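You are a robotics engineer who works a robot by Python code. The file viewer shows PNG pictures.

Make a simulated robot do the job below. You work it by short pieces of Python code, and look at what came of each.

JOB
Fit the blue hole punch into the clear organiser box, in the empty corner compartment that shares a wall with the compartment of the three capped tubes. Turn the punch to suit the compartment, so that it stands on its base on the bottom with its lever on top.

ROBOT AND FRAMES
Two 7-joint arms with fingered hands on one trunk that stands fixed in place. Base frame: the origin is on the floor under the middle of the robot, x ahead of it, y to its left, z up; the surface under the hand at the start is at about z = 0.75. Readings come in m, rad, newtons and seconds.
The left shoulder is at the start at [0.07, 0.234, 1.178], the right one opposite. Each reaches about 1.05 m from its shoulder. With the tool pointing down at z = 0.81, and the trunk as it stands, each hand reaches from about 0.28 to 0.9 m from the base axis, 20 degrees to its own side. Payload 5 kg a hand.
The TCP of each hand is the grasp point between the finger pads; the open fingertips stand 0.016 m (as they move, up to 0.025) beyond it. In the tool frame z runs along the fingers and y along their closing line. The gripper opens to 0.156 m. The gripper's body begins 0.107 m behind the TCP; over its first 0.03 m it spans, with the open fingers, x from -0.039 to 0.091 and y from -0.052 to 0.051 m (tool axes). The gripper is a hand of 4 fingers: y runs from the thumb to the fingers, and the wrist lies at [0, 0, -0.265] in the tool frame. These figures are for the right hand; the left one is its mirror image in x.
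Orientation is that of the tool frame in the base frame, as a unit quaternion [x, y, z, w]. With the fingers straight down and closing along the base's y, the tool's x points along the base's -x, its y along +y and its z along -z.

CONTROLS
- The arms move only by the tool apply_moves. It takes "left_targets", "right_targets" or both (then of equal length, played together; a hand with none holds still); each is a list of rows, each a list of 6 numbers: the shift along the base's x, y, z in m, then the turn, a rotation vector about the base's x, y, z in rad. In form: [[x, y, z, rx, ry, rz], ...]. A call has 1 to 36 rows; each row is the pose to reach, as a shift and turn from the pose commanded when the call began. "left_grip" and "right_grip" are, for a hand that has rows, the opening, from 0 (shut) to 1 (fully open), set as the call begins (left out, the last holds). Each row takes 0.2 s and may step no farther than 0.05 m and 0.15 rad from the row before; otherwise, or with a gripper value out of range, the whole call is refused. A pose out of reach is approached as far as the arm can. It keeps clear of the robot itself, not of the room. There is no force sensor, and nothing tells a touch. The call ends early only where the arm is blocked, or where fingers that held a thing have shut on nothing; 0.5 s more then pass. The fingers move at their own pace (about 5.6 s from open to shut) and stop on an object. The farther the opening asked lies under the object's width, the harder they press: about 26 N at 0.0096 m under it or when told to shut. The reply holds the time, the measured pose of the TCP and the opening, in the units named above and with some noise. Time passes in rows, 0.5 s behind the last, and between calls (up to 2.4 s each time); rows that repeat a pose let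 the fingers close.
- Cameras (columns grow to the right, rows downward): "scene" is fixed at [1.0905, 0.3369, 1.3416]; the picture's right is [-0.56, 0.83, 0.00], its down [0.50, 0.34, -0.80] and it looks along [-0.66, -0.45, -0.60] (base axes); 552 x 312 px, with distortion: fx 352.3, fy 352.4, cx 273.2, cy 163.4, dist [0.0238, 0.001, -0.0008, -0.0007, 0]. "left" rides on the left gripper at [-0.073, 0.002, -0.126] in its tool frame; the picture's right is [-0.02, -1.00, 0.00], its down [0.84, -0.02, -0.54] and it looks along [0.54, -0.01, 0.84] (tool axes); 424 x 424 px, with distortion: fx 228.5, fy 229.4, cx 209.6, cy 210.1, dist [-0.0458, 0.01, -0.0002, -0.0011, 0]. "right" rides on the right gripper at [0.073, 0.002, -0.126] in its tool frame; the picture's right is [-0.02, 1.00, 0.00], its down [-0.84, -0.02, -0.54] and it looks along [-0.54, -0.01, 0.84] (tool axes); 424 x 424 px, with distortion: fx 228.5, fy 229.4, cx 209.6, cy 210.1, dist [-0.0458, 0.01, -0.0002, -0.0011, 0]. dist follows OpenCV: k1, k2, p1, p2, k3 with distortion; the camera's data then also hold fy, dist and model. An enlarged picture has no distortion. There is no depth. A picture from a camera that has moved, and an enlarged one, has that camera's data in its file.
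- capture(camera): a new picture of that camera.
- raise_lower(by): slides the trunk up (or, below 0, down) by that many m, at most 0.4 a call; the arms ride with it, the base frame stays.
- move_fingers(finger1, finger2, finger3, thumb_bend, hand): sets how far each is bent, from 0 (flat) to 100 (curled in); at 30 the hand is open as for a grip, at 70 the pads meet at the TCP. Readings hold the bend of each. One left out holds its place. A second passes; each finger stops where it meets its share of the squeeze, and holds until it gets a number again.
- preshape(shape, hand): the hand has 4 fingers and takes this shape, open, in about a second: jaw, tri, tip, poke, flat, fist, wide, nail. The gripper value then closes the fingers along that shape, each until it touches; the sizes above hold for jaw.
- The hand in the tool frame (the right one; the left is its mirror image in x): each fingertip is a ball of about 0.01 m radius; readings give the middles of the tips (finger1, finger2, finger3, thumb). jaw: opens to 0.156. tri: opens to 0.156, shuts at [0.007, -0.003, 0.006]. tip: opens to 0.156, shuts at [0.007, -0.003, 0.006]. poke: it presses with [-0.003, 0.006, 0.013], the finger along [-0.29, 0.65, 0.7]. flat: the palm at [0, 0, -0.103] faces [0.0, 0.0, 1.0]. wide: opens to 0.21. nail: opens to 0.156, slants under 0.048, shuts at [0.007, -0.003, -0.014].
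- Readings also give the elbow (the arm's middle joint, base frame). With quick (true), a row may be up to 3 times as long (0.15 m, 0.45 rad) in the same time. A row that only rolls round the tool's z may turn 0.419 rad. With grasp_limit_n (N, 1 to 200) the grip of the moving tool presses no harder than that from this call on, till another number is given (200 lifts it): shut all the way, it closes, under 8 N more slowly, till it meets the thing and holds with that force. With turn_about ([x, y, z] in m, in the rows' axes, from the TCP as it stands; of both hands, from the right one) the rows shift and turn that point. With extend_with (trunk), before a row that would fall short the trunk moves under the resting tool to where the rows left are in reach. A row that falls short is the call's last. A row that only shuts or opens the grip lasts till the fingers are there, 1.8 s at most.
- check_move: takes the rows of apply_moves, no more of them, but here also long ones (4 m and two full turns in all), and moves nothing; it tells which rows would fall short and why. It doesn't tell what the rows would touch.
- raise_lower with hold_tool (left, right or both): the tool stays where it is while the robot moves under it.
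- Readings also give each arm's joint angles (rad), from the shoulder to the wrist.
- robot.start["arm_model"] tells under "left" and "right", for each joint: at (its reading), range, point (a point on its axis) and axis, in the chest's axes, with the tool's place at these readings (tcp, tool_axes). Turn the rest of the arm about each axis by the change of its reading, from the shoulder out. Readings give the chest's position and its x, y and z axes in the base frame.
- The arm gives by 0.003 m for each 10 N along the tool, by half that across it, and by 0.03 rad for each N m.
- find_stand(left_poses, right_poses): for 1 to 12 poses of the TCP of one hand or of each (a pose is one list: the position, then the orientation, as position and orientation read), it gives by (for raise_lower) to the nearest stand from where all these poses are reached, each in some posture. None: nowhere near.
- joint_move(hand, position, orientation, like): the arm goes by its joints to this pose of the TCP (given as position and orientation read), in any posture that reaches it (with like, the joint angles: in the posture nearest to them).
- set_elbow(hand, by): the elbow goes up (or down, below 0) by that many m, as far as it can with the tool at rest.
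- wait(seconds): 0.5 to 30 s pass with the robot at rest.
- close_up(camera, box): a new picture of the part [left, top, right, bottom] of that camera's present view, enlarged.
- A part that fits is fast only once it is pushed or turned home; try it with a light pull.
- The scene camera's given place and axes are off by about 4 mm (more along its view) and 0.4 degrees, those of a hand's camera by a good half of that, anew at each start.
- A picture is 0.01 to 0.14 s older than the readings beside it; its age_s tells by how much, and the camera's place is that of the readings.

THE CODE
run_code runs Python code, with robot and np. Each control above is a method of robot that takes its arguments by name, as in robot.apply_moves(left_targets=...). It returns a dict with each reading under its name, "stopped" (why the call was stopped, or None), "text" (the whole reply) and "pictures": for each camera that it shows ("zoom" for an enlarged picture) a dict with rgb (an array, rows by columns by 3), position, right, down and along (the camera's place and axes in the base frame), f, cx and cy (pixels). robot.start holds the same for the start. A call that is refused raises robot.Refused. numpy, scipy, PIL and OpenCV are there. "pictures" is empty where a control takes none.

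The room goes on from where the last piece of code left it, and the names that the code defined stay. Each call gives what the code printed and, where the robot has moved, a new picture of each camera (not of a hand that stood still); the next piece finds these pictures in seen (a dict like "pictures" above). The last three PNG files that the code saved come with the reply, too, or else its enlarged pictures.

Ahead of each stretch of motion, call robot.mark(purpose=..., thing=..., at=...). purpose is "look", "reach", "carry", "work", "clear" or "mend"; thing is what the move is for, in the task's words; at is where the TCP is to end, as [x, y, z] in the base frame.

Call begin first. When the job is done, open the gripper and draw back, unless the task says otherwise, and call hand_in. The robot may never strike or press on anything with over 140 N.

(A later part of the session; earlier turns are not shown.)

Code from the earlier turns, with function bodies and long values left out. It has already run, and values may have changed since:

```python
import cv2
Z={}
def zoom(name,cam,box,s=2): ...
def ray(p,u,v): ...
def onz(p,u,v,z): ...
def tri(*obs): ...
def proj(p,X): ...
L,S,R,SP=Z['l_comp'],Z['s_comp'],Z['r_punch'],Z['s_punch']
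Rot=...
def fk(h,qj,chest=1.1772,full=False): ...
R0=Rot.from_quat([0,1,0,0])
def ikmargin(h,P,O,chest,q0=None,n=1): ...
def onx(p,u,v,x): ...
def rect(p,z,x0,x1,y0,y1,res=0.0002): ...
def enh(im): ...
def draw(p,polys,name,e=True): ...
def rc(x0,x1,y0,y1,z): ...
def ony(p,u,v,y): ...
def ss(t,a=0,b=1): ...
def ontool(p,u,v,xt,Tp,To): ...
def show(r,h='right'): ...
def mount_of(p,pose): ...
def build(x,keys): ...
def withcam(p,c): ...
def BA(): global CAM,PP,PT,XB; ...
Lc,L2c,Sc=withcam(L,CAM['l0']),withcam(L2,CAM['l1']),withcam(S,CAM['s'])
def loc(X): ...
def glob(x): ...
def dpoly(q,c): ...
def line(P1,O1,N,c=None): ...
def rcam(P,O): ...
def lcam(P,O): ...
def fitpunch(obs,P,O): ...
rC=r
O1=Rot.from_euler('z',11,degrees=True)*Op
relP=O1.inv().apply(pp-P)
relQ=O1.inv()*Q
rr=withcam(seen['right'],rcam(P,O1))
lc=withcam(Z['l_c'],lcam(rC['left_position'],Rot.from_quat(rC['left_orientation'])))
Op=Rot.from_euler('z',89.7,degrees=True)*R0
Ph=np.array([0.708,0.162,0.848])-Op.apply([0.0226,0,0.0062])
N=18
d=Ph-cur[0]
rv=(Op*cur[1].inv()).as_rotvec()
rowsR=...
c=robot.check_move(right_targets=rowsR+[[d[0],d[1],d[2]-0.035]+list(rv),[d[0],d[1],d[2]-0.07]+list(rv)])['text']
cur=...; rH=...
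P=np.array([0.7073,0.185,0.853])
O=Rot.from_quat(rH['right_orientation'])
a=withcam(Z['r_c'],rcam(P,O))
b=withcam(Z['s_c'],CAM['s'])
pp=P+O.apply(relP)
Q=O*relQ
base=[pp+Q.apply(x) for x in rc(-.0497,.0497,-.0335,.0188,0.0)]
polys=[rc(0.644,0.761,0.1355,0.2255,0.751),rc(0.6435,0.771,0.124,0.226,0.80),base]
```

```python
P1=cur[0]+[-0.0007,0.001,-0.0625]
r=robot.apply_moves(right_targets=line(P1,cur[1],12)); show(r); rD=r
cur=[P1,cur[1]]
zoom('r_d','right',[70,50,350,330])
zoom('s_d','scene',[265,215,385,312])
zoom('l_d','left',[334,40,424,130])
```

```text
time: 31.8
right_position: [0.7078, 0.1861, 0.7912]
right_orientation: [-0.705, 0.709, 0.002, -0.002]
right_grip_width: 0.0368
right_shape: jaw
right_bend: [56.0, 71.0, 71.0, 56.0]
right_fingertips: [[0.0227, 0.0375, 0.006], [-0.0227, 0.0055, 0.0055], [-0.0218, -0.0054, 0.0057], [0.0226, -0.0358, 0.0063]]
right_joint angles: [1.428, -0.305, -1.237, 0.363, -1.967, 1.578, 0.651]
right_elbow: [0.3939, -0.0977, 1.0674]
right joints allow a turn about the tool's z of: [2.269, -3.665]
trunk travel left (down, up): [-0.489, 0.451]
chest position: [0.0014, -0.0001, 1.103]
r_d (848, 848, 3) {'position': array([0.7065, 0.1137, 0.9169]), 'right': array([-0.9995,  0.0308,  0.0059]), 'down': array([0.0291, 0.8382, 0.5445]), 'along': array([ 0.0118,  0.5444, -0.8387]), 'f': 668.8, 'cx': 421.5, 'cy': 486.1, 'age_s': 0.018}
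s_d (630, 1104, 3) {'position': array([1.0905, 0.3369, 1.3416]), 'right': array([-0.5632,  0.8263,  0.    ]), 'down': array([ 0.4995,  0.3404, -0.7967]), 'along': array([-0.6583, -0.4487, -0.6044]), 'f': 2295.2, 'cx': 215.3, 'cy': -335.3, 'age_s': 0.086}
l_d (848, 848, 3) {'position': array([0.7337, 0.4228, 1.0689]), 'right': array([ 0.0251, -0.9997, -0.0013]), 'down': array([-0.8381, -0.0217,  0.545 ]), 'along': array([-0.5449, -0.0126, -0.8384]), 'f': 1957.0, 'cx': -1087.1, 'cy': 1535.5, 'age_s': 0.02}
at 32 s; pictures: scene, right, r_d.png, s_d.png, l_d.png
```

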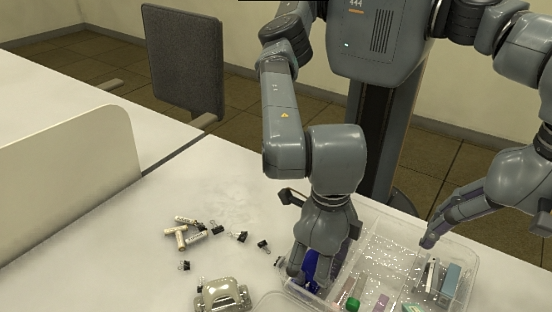

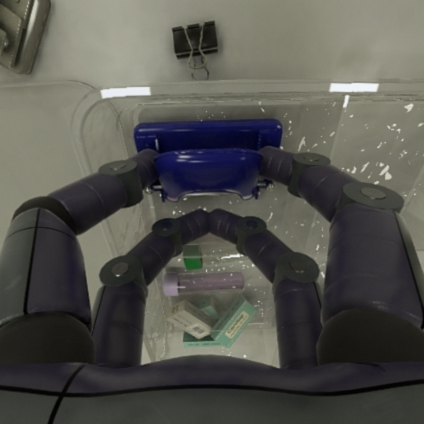

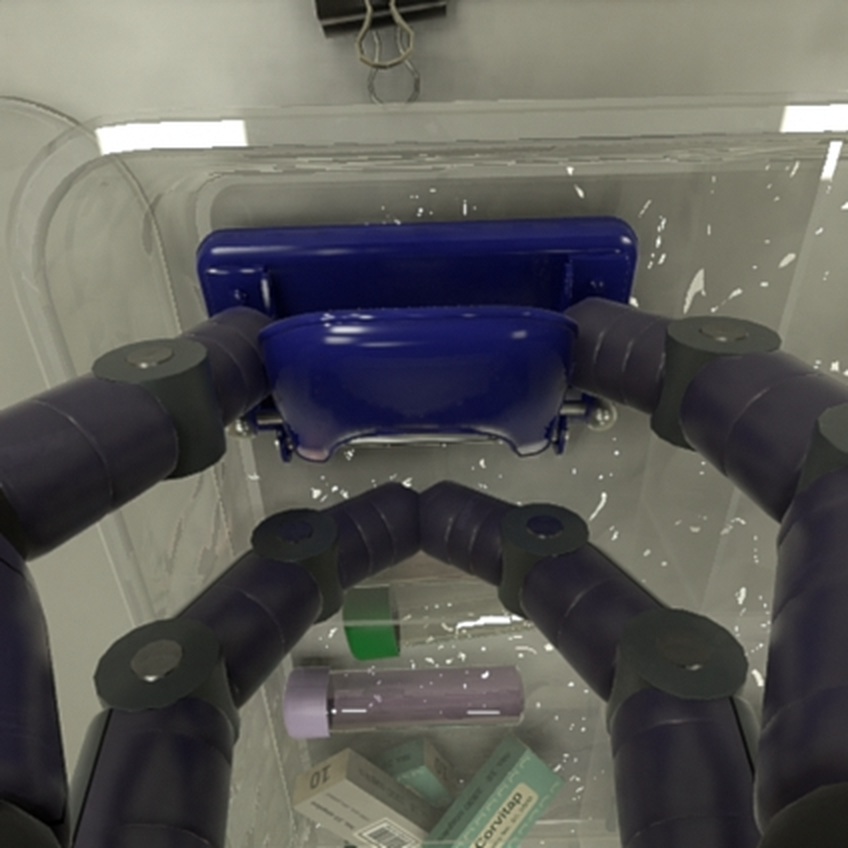

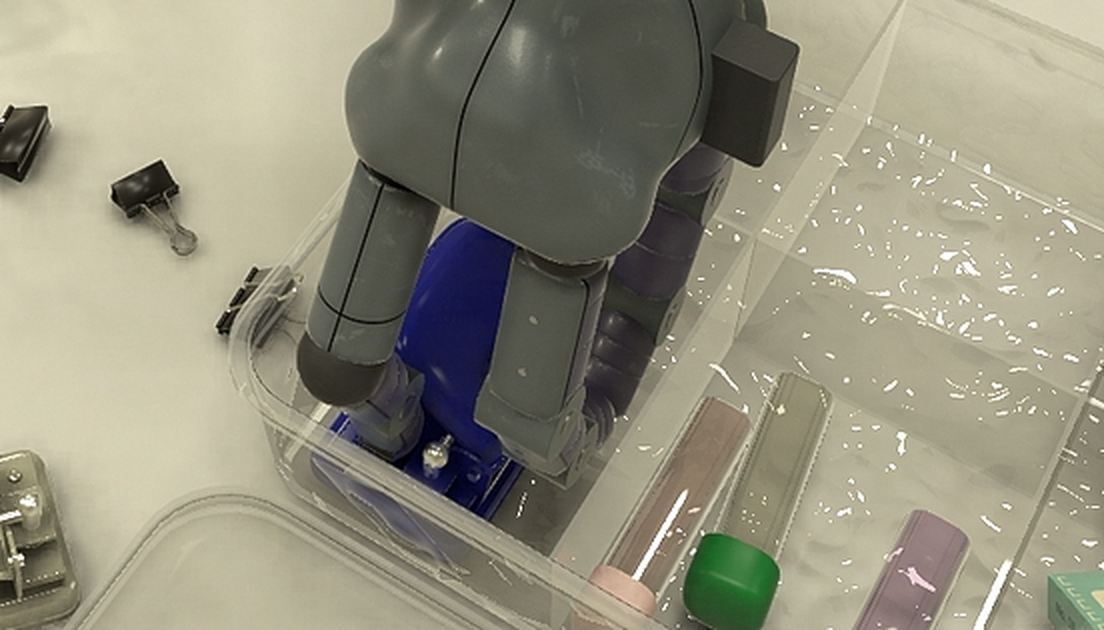

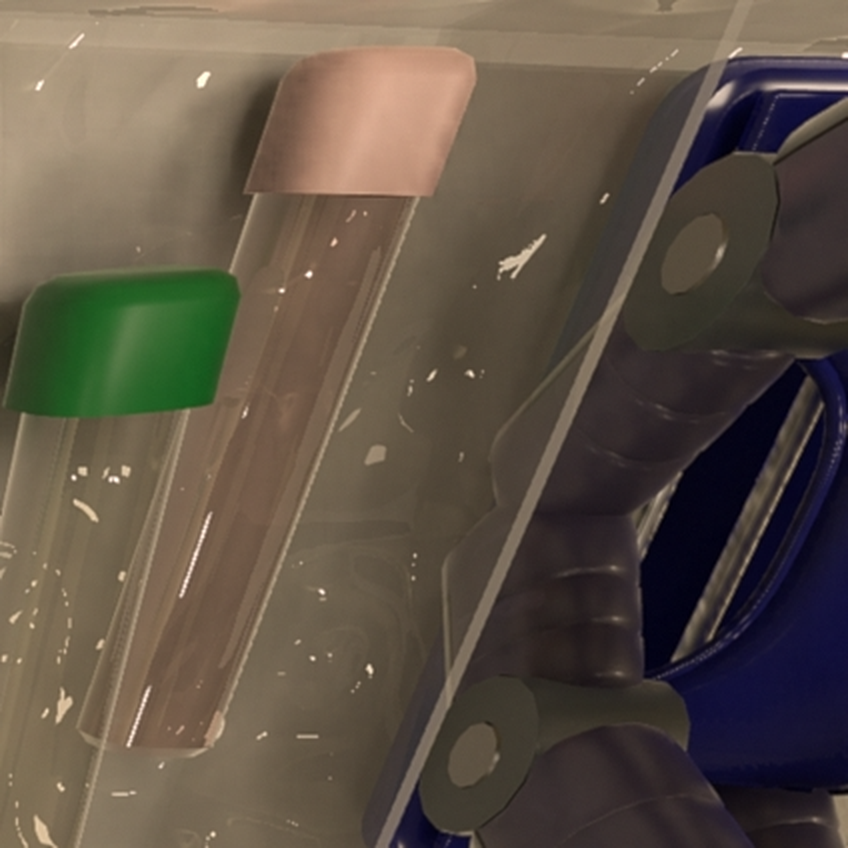

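```python
def shift(p0,p1,box,z):
    x0,y0,x1,y1=box; t=cv2.cvtColor(p0['rgb'],cv2.COLOR_RGB2GRAY)[y0:y1,x0:x1]
    m=cv2.matchTemplate(cv2.cvtColor(p1['rgb'],cv2.COLOR_RGB2GRAY),t,cv2.TM_CCOEFF_NORMED); _,s,_,(u,v)=cv2.minMaxLoc(m)
    c=np.array([(x1-x0)/2,(y1-y0)/2])
    return onz(p1,u+c[0],v+c[1],z)-onz(p0,x0+c[0],y0+c[1],z),round(s,2)
print('green cap',shift(S,Z['s_d'],(615,530,720,628),0.77)); print('clip',shift(S,Z['s_d'],(40,150,140,260),0.755))
print('rim corner',shift(S,Z['s_d'],(155,350,225,450),0.80)); print('purple',shift(S,Z['s_d'],(820,505,915,570),0.77))
P=np.array([0.7073,0.186,0.791]); O=Rot.from_quat(rD['right_orientation'])
a=withcam(Z['r_d'],rcam(P,O)); b=withcam(Z['s_d'],CAM['s'])
print('div top',onz(a,833,160,0.80),onz(a,788,310,0.80),'far rim',onz(a,33,250,0.805),onz(a,46,250,0.805),'floor far',onz(a,210,210,0.751),onz(a,197,210,0.751))
pp,Q=fitpunch([('pin+',a,241,426),('pin-',a,601,416),('riv+',a,239,295),('riv-',a,599,284),('lfc+',a,328,461),('lfc-',a,522,456),('pin+',b,435,456),('hinge+',b,474,469)],P,O)
print(np.array([pp+Q.apply(x) for x in rc(-.0497,.0497,-.0335,.0188,0.0)]))
```

```text
green cap (array([-0.0017, -0.0006,  0.    ]), 0.92)
clip (array([-0.0001,  0.0001,  0.    ]), 0.99)
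rim corner (array([-0.0025, -0.0009,  0.    ]), 0.91)
purple (array([-0.0012, -0.0003,  0.    ]), 0.96)
div top [0.6379 0.1287 0.8   ] [0.6386 0.1535 0.8   ] far rim [0.7693 0.1373 0.805 ] [0.7671 0.1374 0.805 ] floor far [0.7548 0.1416 0.751 ] [0.7579 0.1415 0.751 ]
pos [0.7054 0.1761 0.758 ] rpy [-6.58    3.6453  1.0652] rms 2.27 pinch in punch [-0.0002 -0.0151  0.0247]
[[0.6567 0.1419 0.765 ]
 [0.7559 0.1437 0.7586]
 [0.7545 0.1956 0.7527]
 [0.6554 0.1938 0.759 ]]
at 32 s; pictures: none, as the robot has not moved
```

```python
P1=cur[0]+[0.0005,0,-0.001]
rows=line(P1,cur[1],3); rows+=[rows[-1]]*7
r=robot.apply_moves(right_targets=rows,right_grip=0.425); show(r); rE=r
cur=[P1,cur[1]]
zoom('r_e','right',[70,50,350,330])
zoom('s_e','scene',[265,215,385,312])
zoom('l_e','left',[334,40,424,130])
print('green cap',shift(S,Z['s_e'],(615,530,720,628),0.77),'rim corner',shift(S,Z['s_e'],(155,350,225,450),0.80))
```

```text
time: 35.3
right_position: [0.7059, 0.187, 0.7965]
right_orientation: [-0.707, 0.707, 0.006, -0.005]
right_grip_width: 0.0638
right_shape: jaw
right_bend: [54.0, 54.0, 55.0, 53.0]
right_fingertips: [[0.0222, 0.0411, 0.0076], [-0.0212, 0.0397, 0.0059], [-0.0212, -0.038, 0.0064], [0.0218, -0.0429, 0.0065]]
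right_joint angles: [1.436, -0.316, -1.23, 0.342, -1.96, 1.588, 0.637]
right_elbow: [0.391, -0.0954, 1.0708]
right joints allow a turn about the tool's z of: [2.269, -3.665]
trunk travel left (down, up): [-0.489, 0.451]
chest position: [-0.0009, 0.0009, 1.1032]
r_e (848, 848, 3) {'position': array([0.7062, 0.114 , 0.9211]), 'right': array([-0.9995,  0.025 ,  0.0186]), 'down': array([0.031 , 0.8375, 0.5456]), 'along': array([-0.0019,  0.5458, -0.8379]), 'f': 668.8, 'cx': 421.5, 'cy': 486.1, 'age_s': 0.022}
s_e (630, 1104, 3) {'position': array([1.0905, 0.3369, 1.3416]), 'right': array([-0.5632,  0.8263,  0.    ]), 'down': array([ 0.4995,  0.3404, -0.7967]), 'along': array([-0.6583, -0.4487, -0.6044]), 'f': 2295.2, 'cx': 215.3, 'cy': -335.3, 'age_s': 0.057}
l_e (848, 848, 3) {'position': array([0.7318, 0.4211, 1.0712]), 'right': array([ 0.0225, -0.9997, -0.0014]), 'down': array([-0.8394, -0.0195,  0.5432]), 'along': array([-0.5432, -0.0111, -0.8396]), 'f': 1957.0, 'cx': -1087.1, 'cy': 1535.5, 'age_s': 0.024}
green cap (array([-0.0002, -0.0003,  0.    ]), 0.93) rim corner (array([-0.001 , -0.0002,  0.    ]), 0.94)
at 35 s; pictures: scene, right, r_e.png, s_e.png, l_e.png
```

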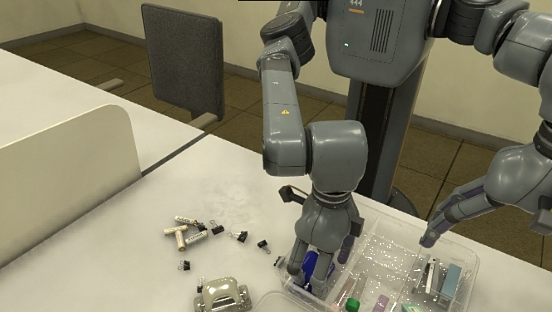

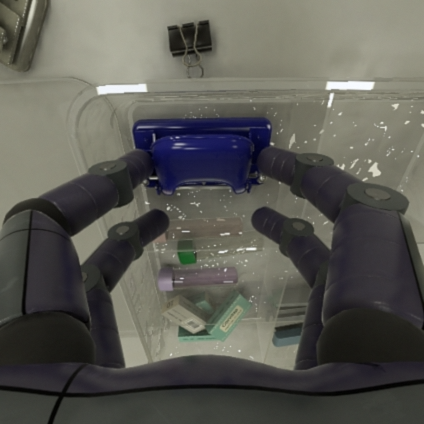

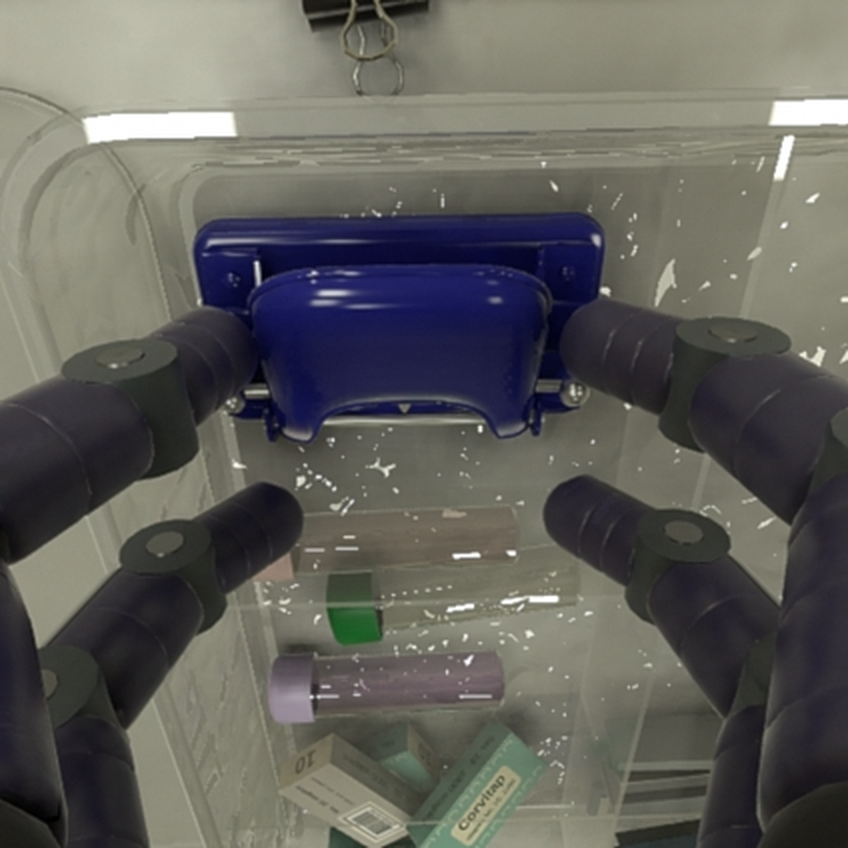

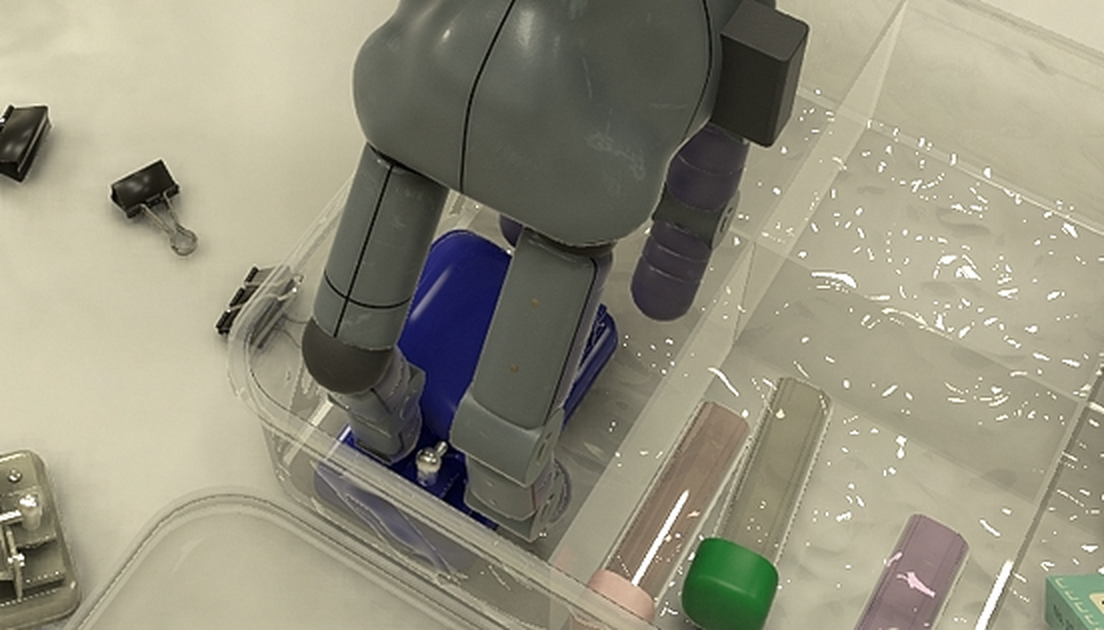

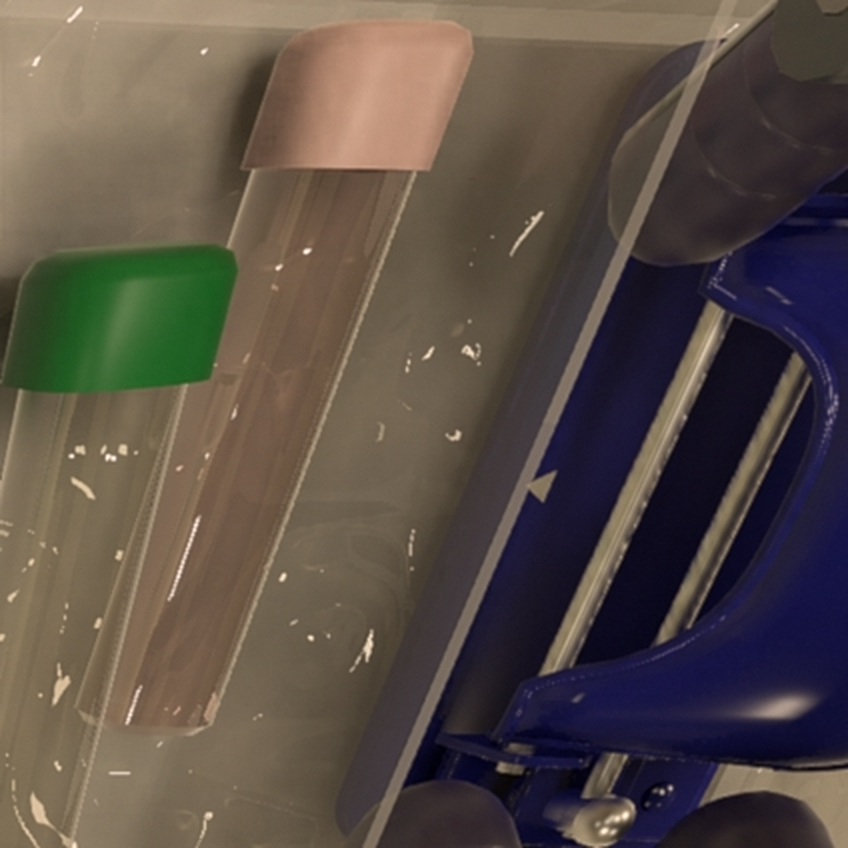

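```python
robot.mark(purpose='clear',thing='blue hole punch',at=[0.66,0.10,0.95])
P1=cur[0]+[0.0,0,0.055]
r=robot.apply_moves(right_targets=line(P1,cur[1],9)); show(r); rF=r
cur=[P1,cur[1]]
zoom('r_f','right',[110,60,310,260])
zoom('s_f','scene',[265,215,385,312])
print('green cap',shift(S,Z['s_f'],(615,530,720,628),0.77),'rim corner',shift(S,Z['s_f'],(155,350,225,450),0.80))
```

```text
time: 37.7
right_position: [0.7093, 0.1849, 0.8467]
right_orientation: [-0.705, 0.71, 0.002, -0.001]
right_grip_width: 0.0663
right_shape: jaw
right_bend: [53.0, 53.0, 53.0, 53.0]
right_fingertips: [[0.0222, 0.0429, 0.0058], [-0.0212, 0.043, 0.0065], [-0.0223, -0.0425, 0.0058], [0.0218, -0.0424, 0.0067]]
right_joint angles: [1.501, -0.3, -1.218, 0.38, -1.941, 1.646, 0.661]
right_elbow: [0.3963, -0.1022, 1.0905]
right joints allow a turn about the tool's z of: [2.269, -3.665]
trunk travel left (down, up): [-0.489, 0.451]
chest position: [-0.0006, 0.0018, 1.1021]
r_f (848, 848, 3) {'position': array([0.7066, 0.1138, 0.9718]), 'right': array([-0.9995,  0.0324,  0.0022]), 'down': array([0.0284, 0.8382, 0.5447]), 'along': array([ 0.0158,  0.5444, -0.8386]), 'f': 944.4, 'cx': 421.5, 'cy': 637.5, 'age_s': 0.016}
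s_f (630, 1104, 3) {'position': array([1.0905, 0.3369, 1.3416]), 'right': array([-0.5632,  0.8263,  0.    ]), 'down': array([ 0.4995,  0.3404, -0.7967]), 'along': array([-0.6583, -0.4487, -0.6044]), 'f': 2295.2, 'cx': 215.3, 'cy': -335.3, 'age_s': 0.051}
green cap (array([ 0.0014, -0.001 ,  0.    ]), 0.68) rim corner (array([ 0.0063, -0.0003,  0.    ]), 0.86)
at 38 s; pictures: scene, right, r_f.png, s_f.png
```

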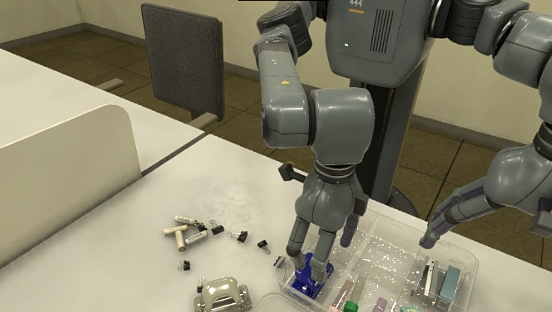

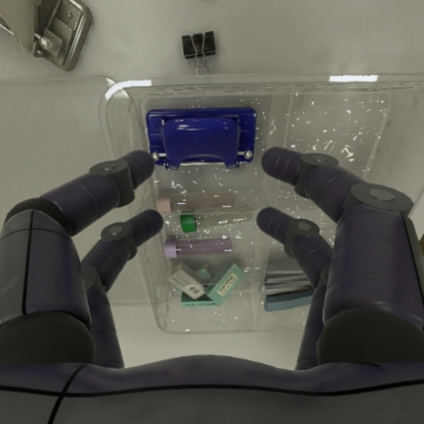

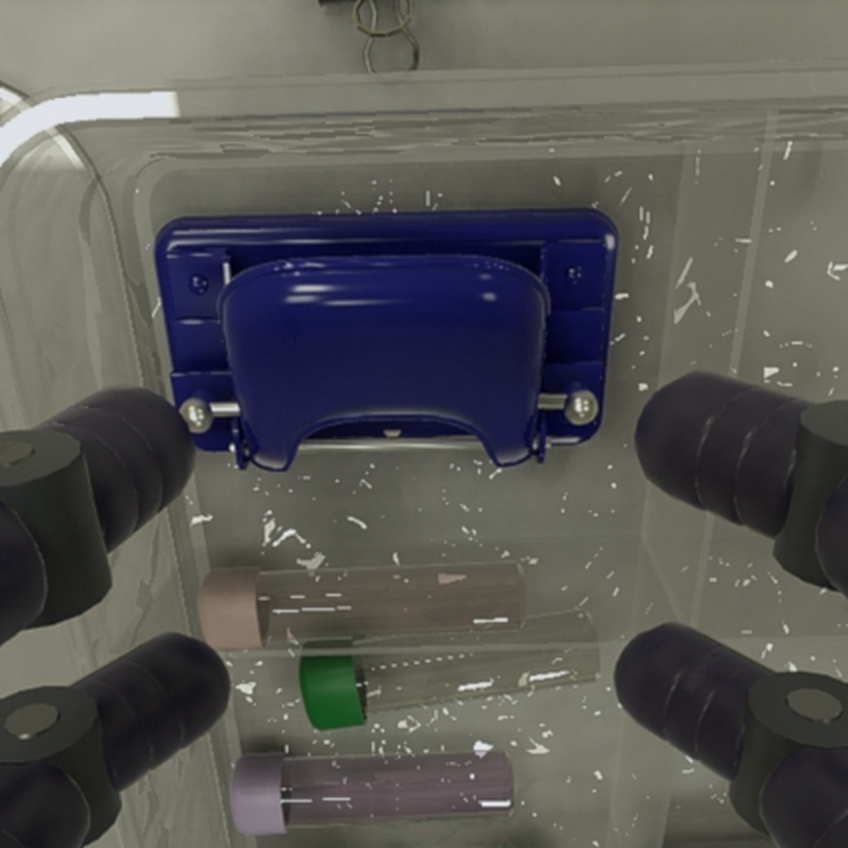

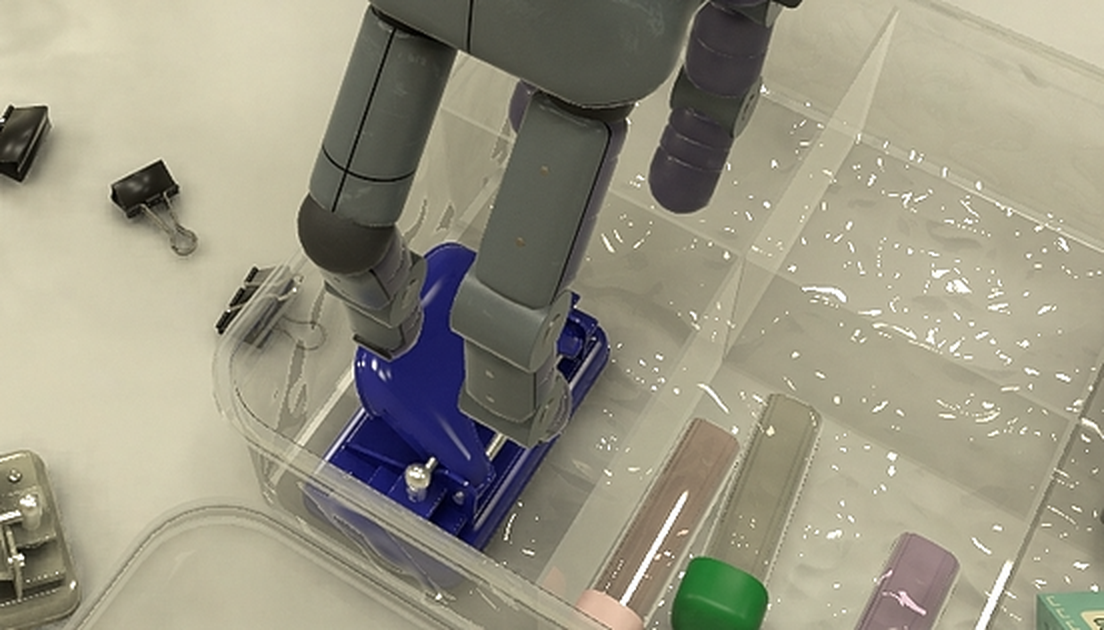

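```python
P=np.array([0.7083,0.1855,0.8461]); O=Rot.from_quat(rF['right_orientation'])
a=withcam(Z['r_f'],rcam(P,O)); b=withcam(Z['s_f'],CAM['s'])
pp,Q=fitpunch([('pin+',a,196,415),('pin-',a,581,407),('riv+',a,199,284),('riv-',a,574,274),('lfc+',a,289,470),('lfc-',a,497,466),('pin+',b,418,475),('hinge+',b,458,495)],P,O)
if pp[2]<0.756 and np.abs(Q.as_euler('xyz',degrees=True)[:2]).max()<3:
    P1=np.array([0.62,0.03,0.95]); d=P1-cur[0]; N=14
    robot.mark(purpose='clear',thing='blue hole punch',at=P1.tolist())
    rows=[[d[0]*ss(i/N),d[1]*ss(i/N),d[2]*ss(i/N,0,.7),0,0,0] for i in range(1,N+1)]
    r=robot.apply_moves(right_targets=rows,right_grip=1.0); show(r); rG=r
    zoom('s_end','scene',[265,215,385,312])
    zoom('s_endall','scene',[140,150,500,312])
    zoom('r_end','right',[80,140,300,360])
```

```text
pos [0.7135 0.1783 0.7532] rpy [-0.7155  1.415  -0.3157] rms 1.26 pinch in punch [-0.0074 -0.016   0.0858]
time: 40.9
right_position: [0.6178, 0.031, 0.9502]
right_orientation: [-0.705, 0.71, 0.002, 0.0]
right_grip_width: 0.1557
right_shape: jaw
right_bend: [30.0, 30.0, 30.0, 30.0]
right_fingertips: [[0.0223, 0.0882, 0.0065], [-0.0219, 0.0881, 0.0062], [-0.022, -0.0874, 0.0057], [0.0223, -0.0879, 0.0057]]
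right_joint angles: [1.6, 0.356, -1.354, 1.309, -1.6, 1.796, 0.96]
right_elbow: [0.4109, -0.3261, 1.1212]
right joints allow a turn about the tool's z of: [2.094, -3.84]
trunk travel left (down, up): [-0.489, 0.451]
chest position: [-0.001, 0.0004, 1.1048]
s_end (630, 1104, 3) {'position': array([1.0905, 0.3369, 1.3416]), 'right': array([-0.5632,  0.8263,  0.    ]), 'down': array([ 0.4995,  0.3404, -0.7967]), 'along': array([-0.6583, -0.4487, -0.6044]), 'f': 2295.2, 'cx': 215.3, 'cy': -335.3, 'age_s': 0.046}
s_endall (630, 1104, 3) {'position': array([1.0905, 0.3369, 1.3416]), 'right': array([-0.5632,  0.8263,  0.    ]), 'down': array([ 0.4995,  0.3404, -0.7967]), 'along': array([-0.6583, -0.4487, -0.6044]), 'f': 1087.8, 'cx': 409.9, 'cy': 128.1, 'age_s': 0.046}
r_end (848, 848, 3) {'position': array([ 0.6181, -0.0418,  1.0747]), 'right': array([-0.9995,  0.0317,  0.0016]), 'down': array([0.0274, 0.8371, 0.5464]), 'along': array([ 0.016 ,  0.5462, -0.8375]), 'f': 856.8, 'cx': 499.9, 'cy': 268.9, 'age_s': 0.044}
at 41 s; pictures: scene, right, s_end.png, s_endall.png, r_end.png
```

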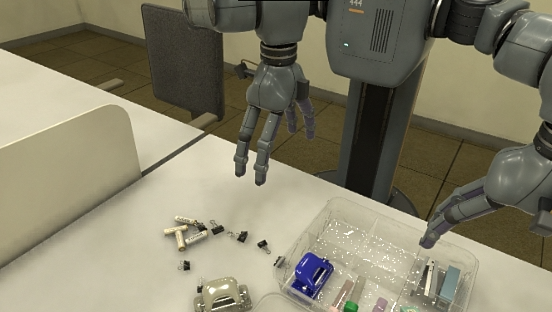

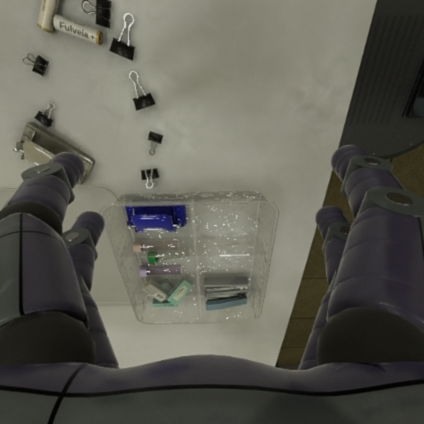

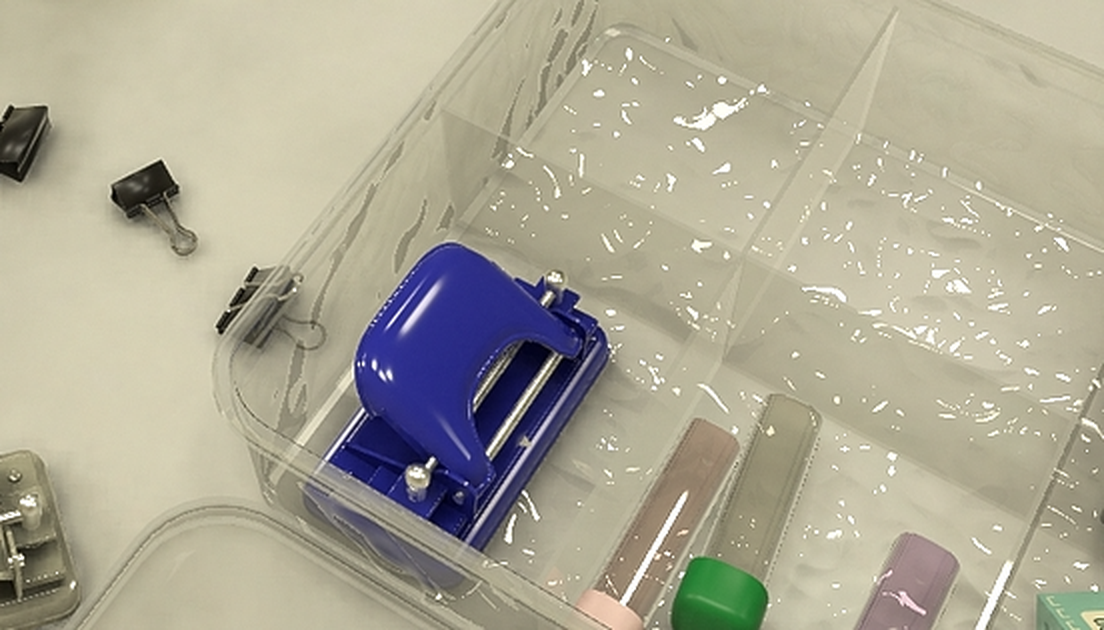

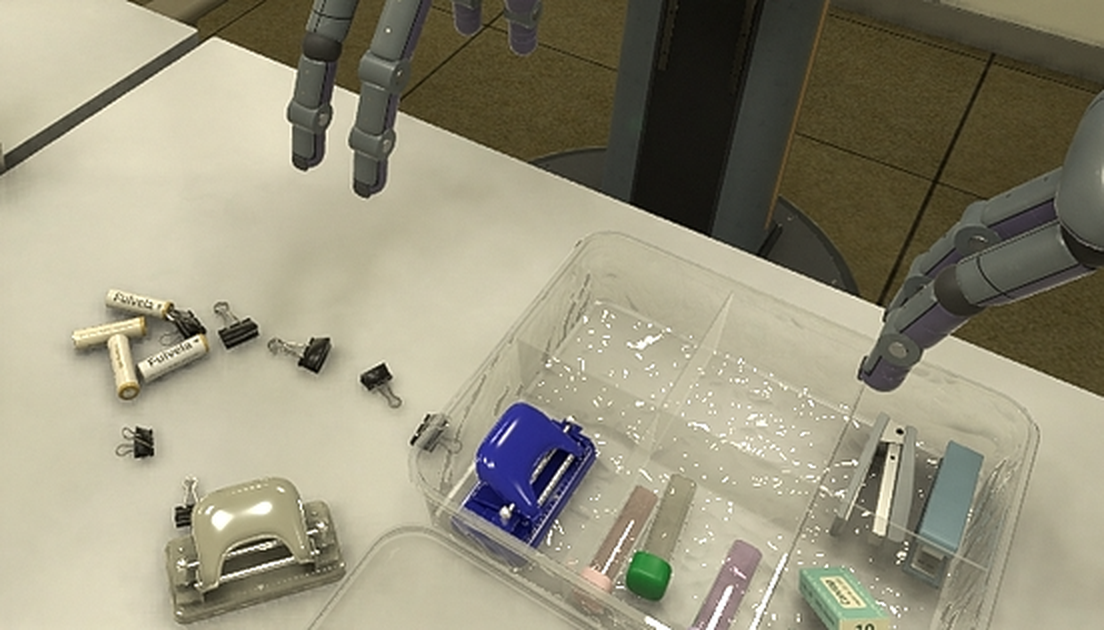

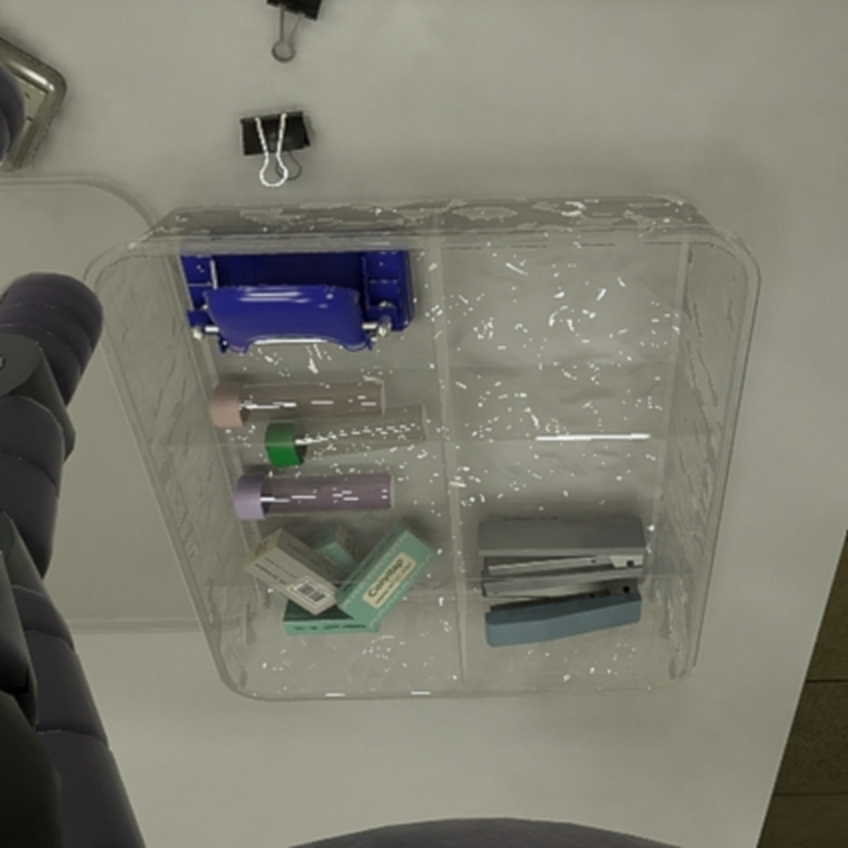

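```python
b=withcam(Z['s_end'],CAM['s'])
pp,Q=fitpunch([('pin+',a,196,415),('pin-',a,581,407),('riv+',a,199,284),('riv-',a,574,274),('lfc+',a,289,470),('lfc-',a,497,466),('pin+',b,418,475),('hinge+',b,458,495),('pin-',b,555,280)],P,O)
print(tri((a,196,415),(b,418,475)),tri((a,581,407),(b,555,280)))
print('box',shift(S,Z['s_end'],(155,350,225,450),0.80),'lid',shift(S,Z['s_end'],(60,480,190,580),0.755),'clip',shift(S,Z['s_end'],(40,150,140,260),0.755))
```

```text
pos [0.714  0.1786 0.7522] rpy [-0.5056  0.1328 -0.69  ] rms 1.58 pinch in punch [-0.0059 -0.016   0.0869]
(array([0.7545, 0.1784, 0.7823]), [0.0003, 0.0003]) (array([0.674 , 0.1793, 0.782 ]), [0.0007, 0.0007])
box (array([ 0.0063, -0.0003,  0.    ]), 0.86) lid (array([0.004 , 0.0002, 0.    ]), 0.96) clip (array([-0.0001,  0.0001,  0.    ]), 0.99)
at 41 s; pictures: none, as the robot has not moved
```

Request:
hand_in()

```text
Handed in.
```

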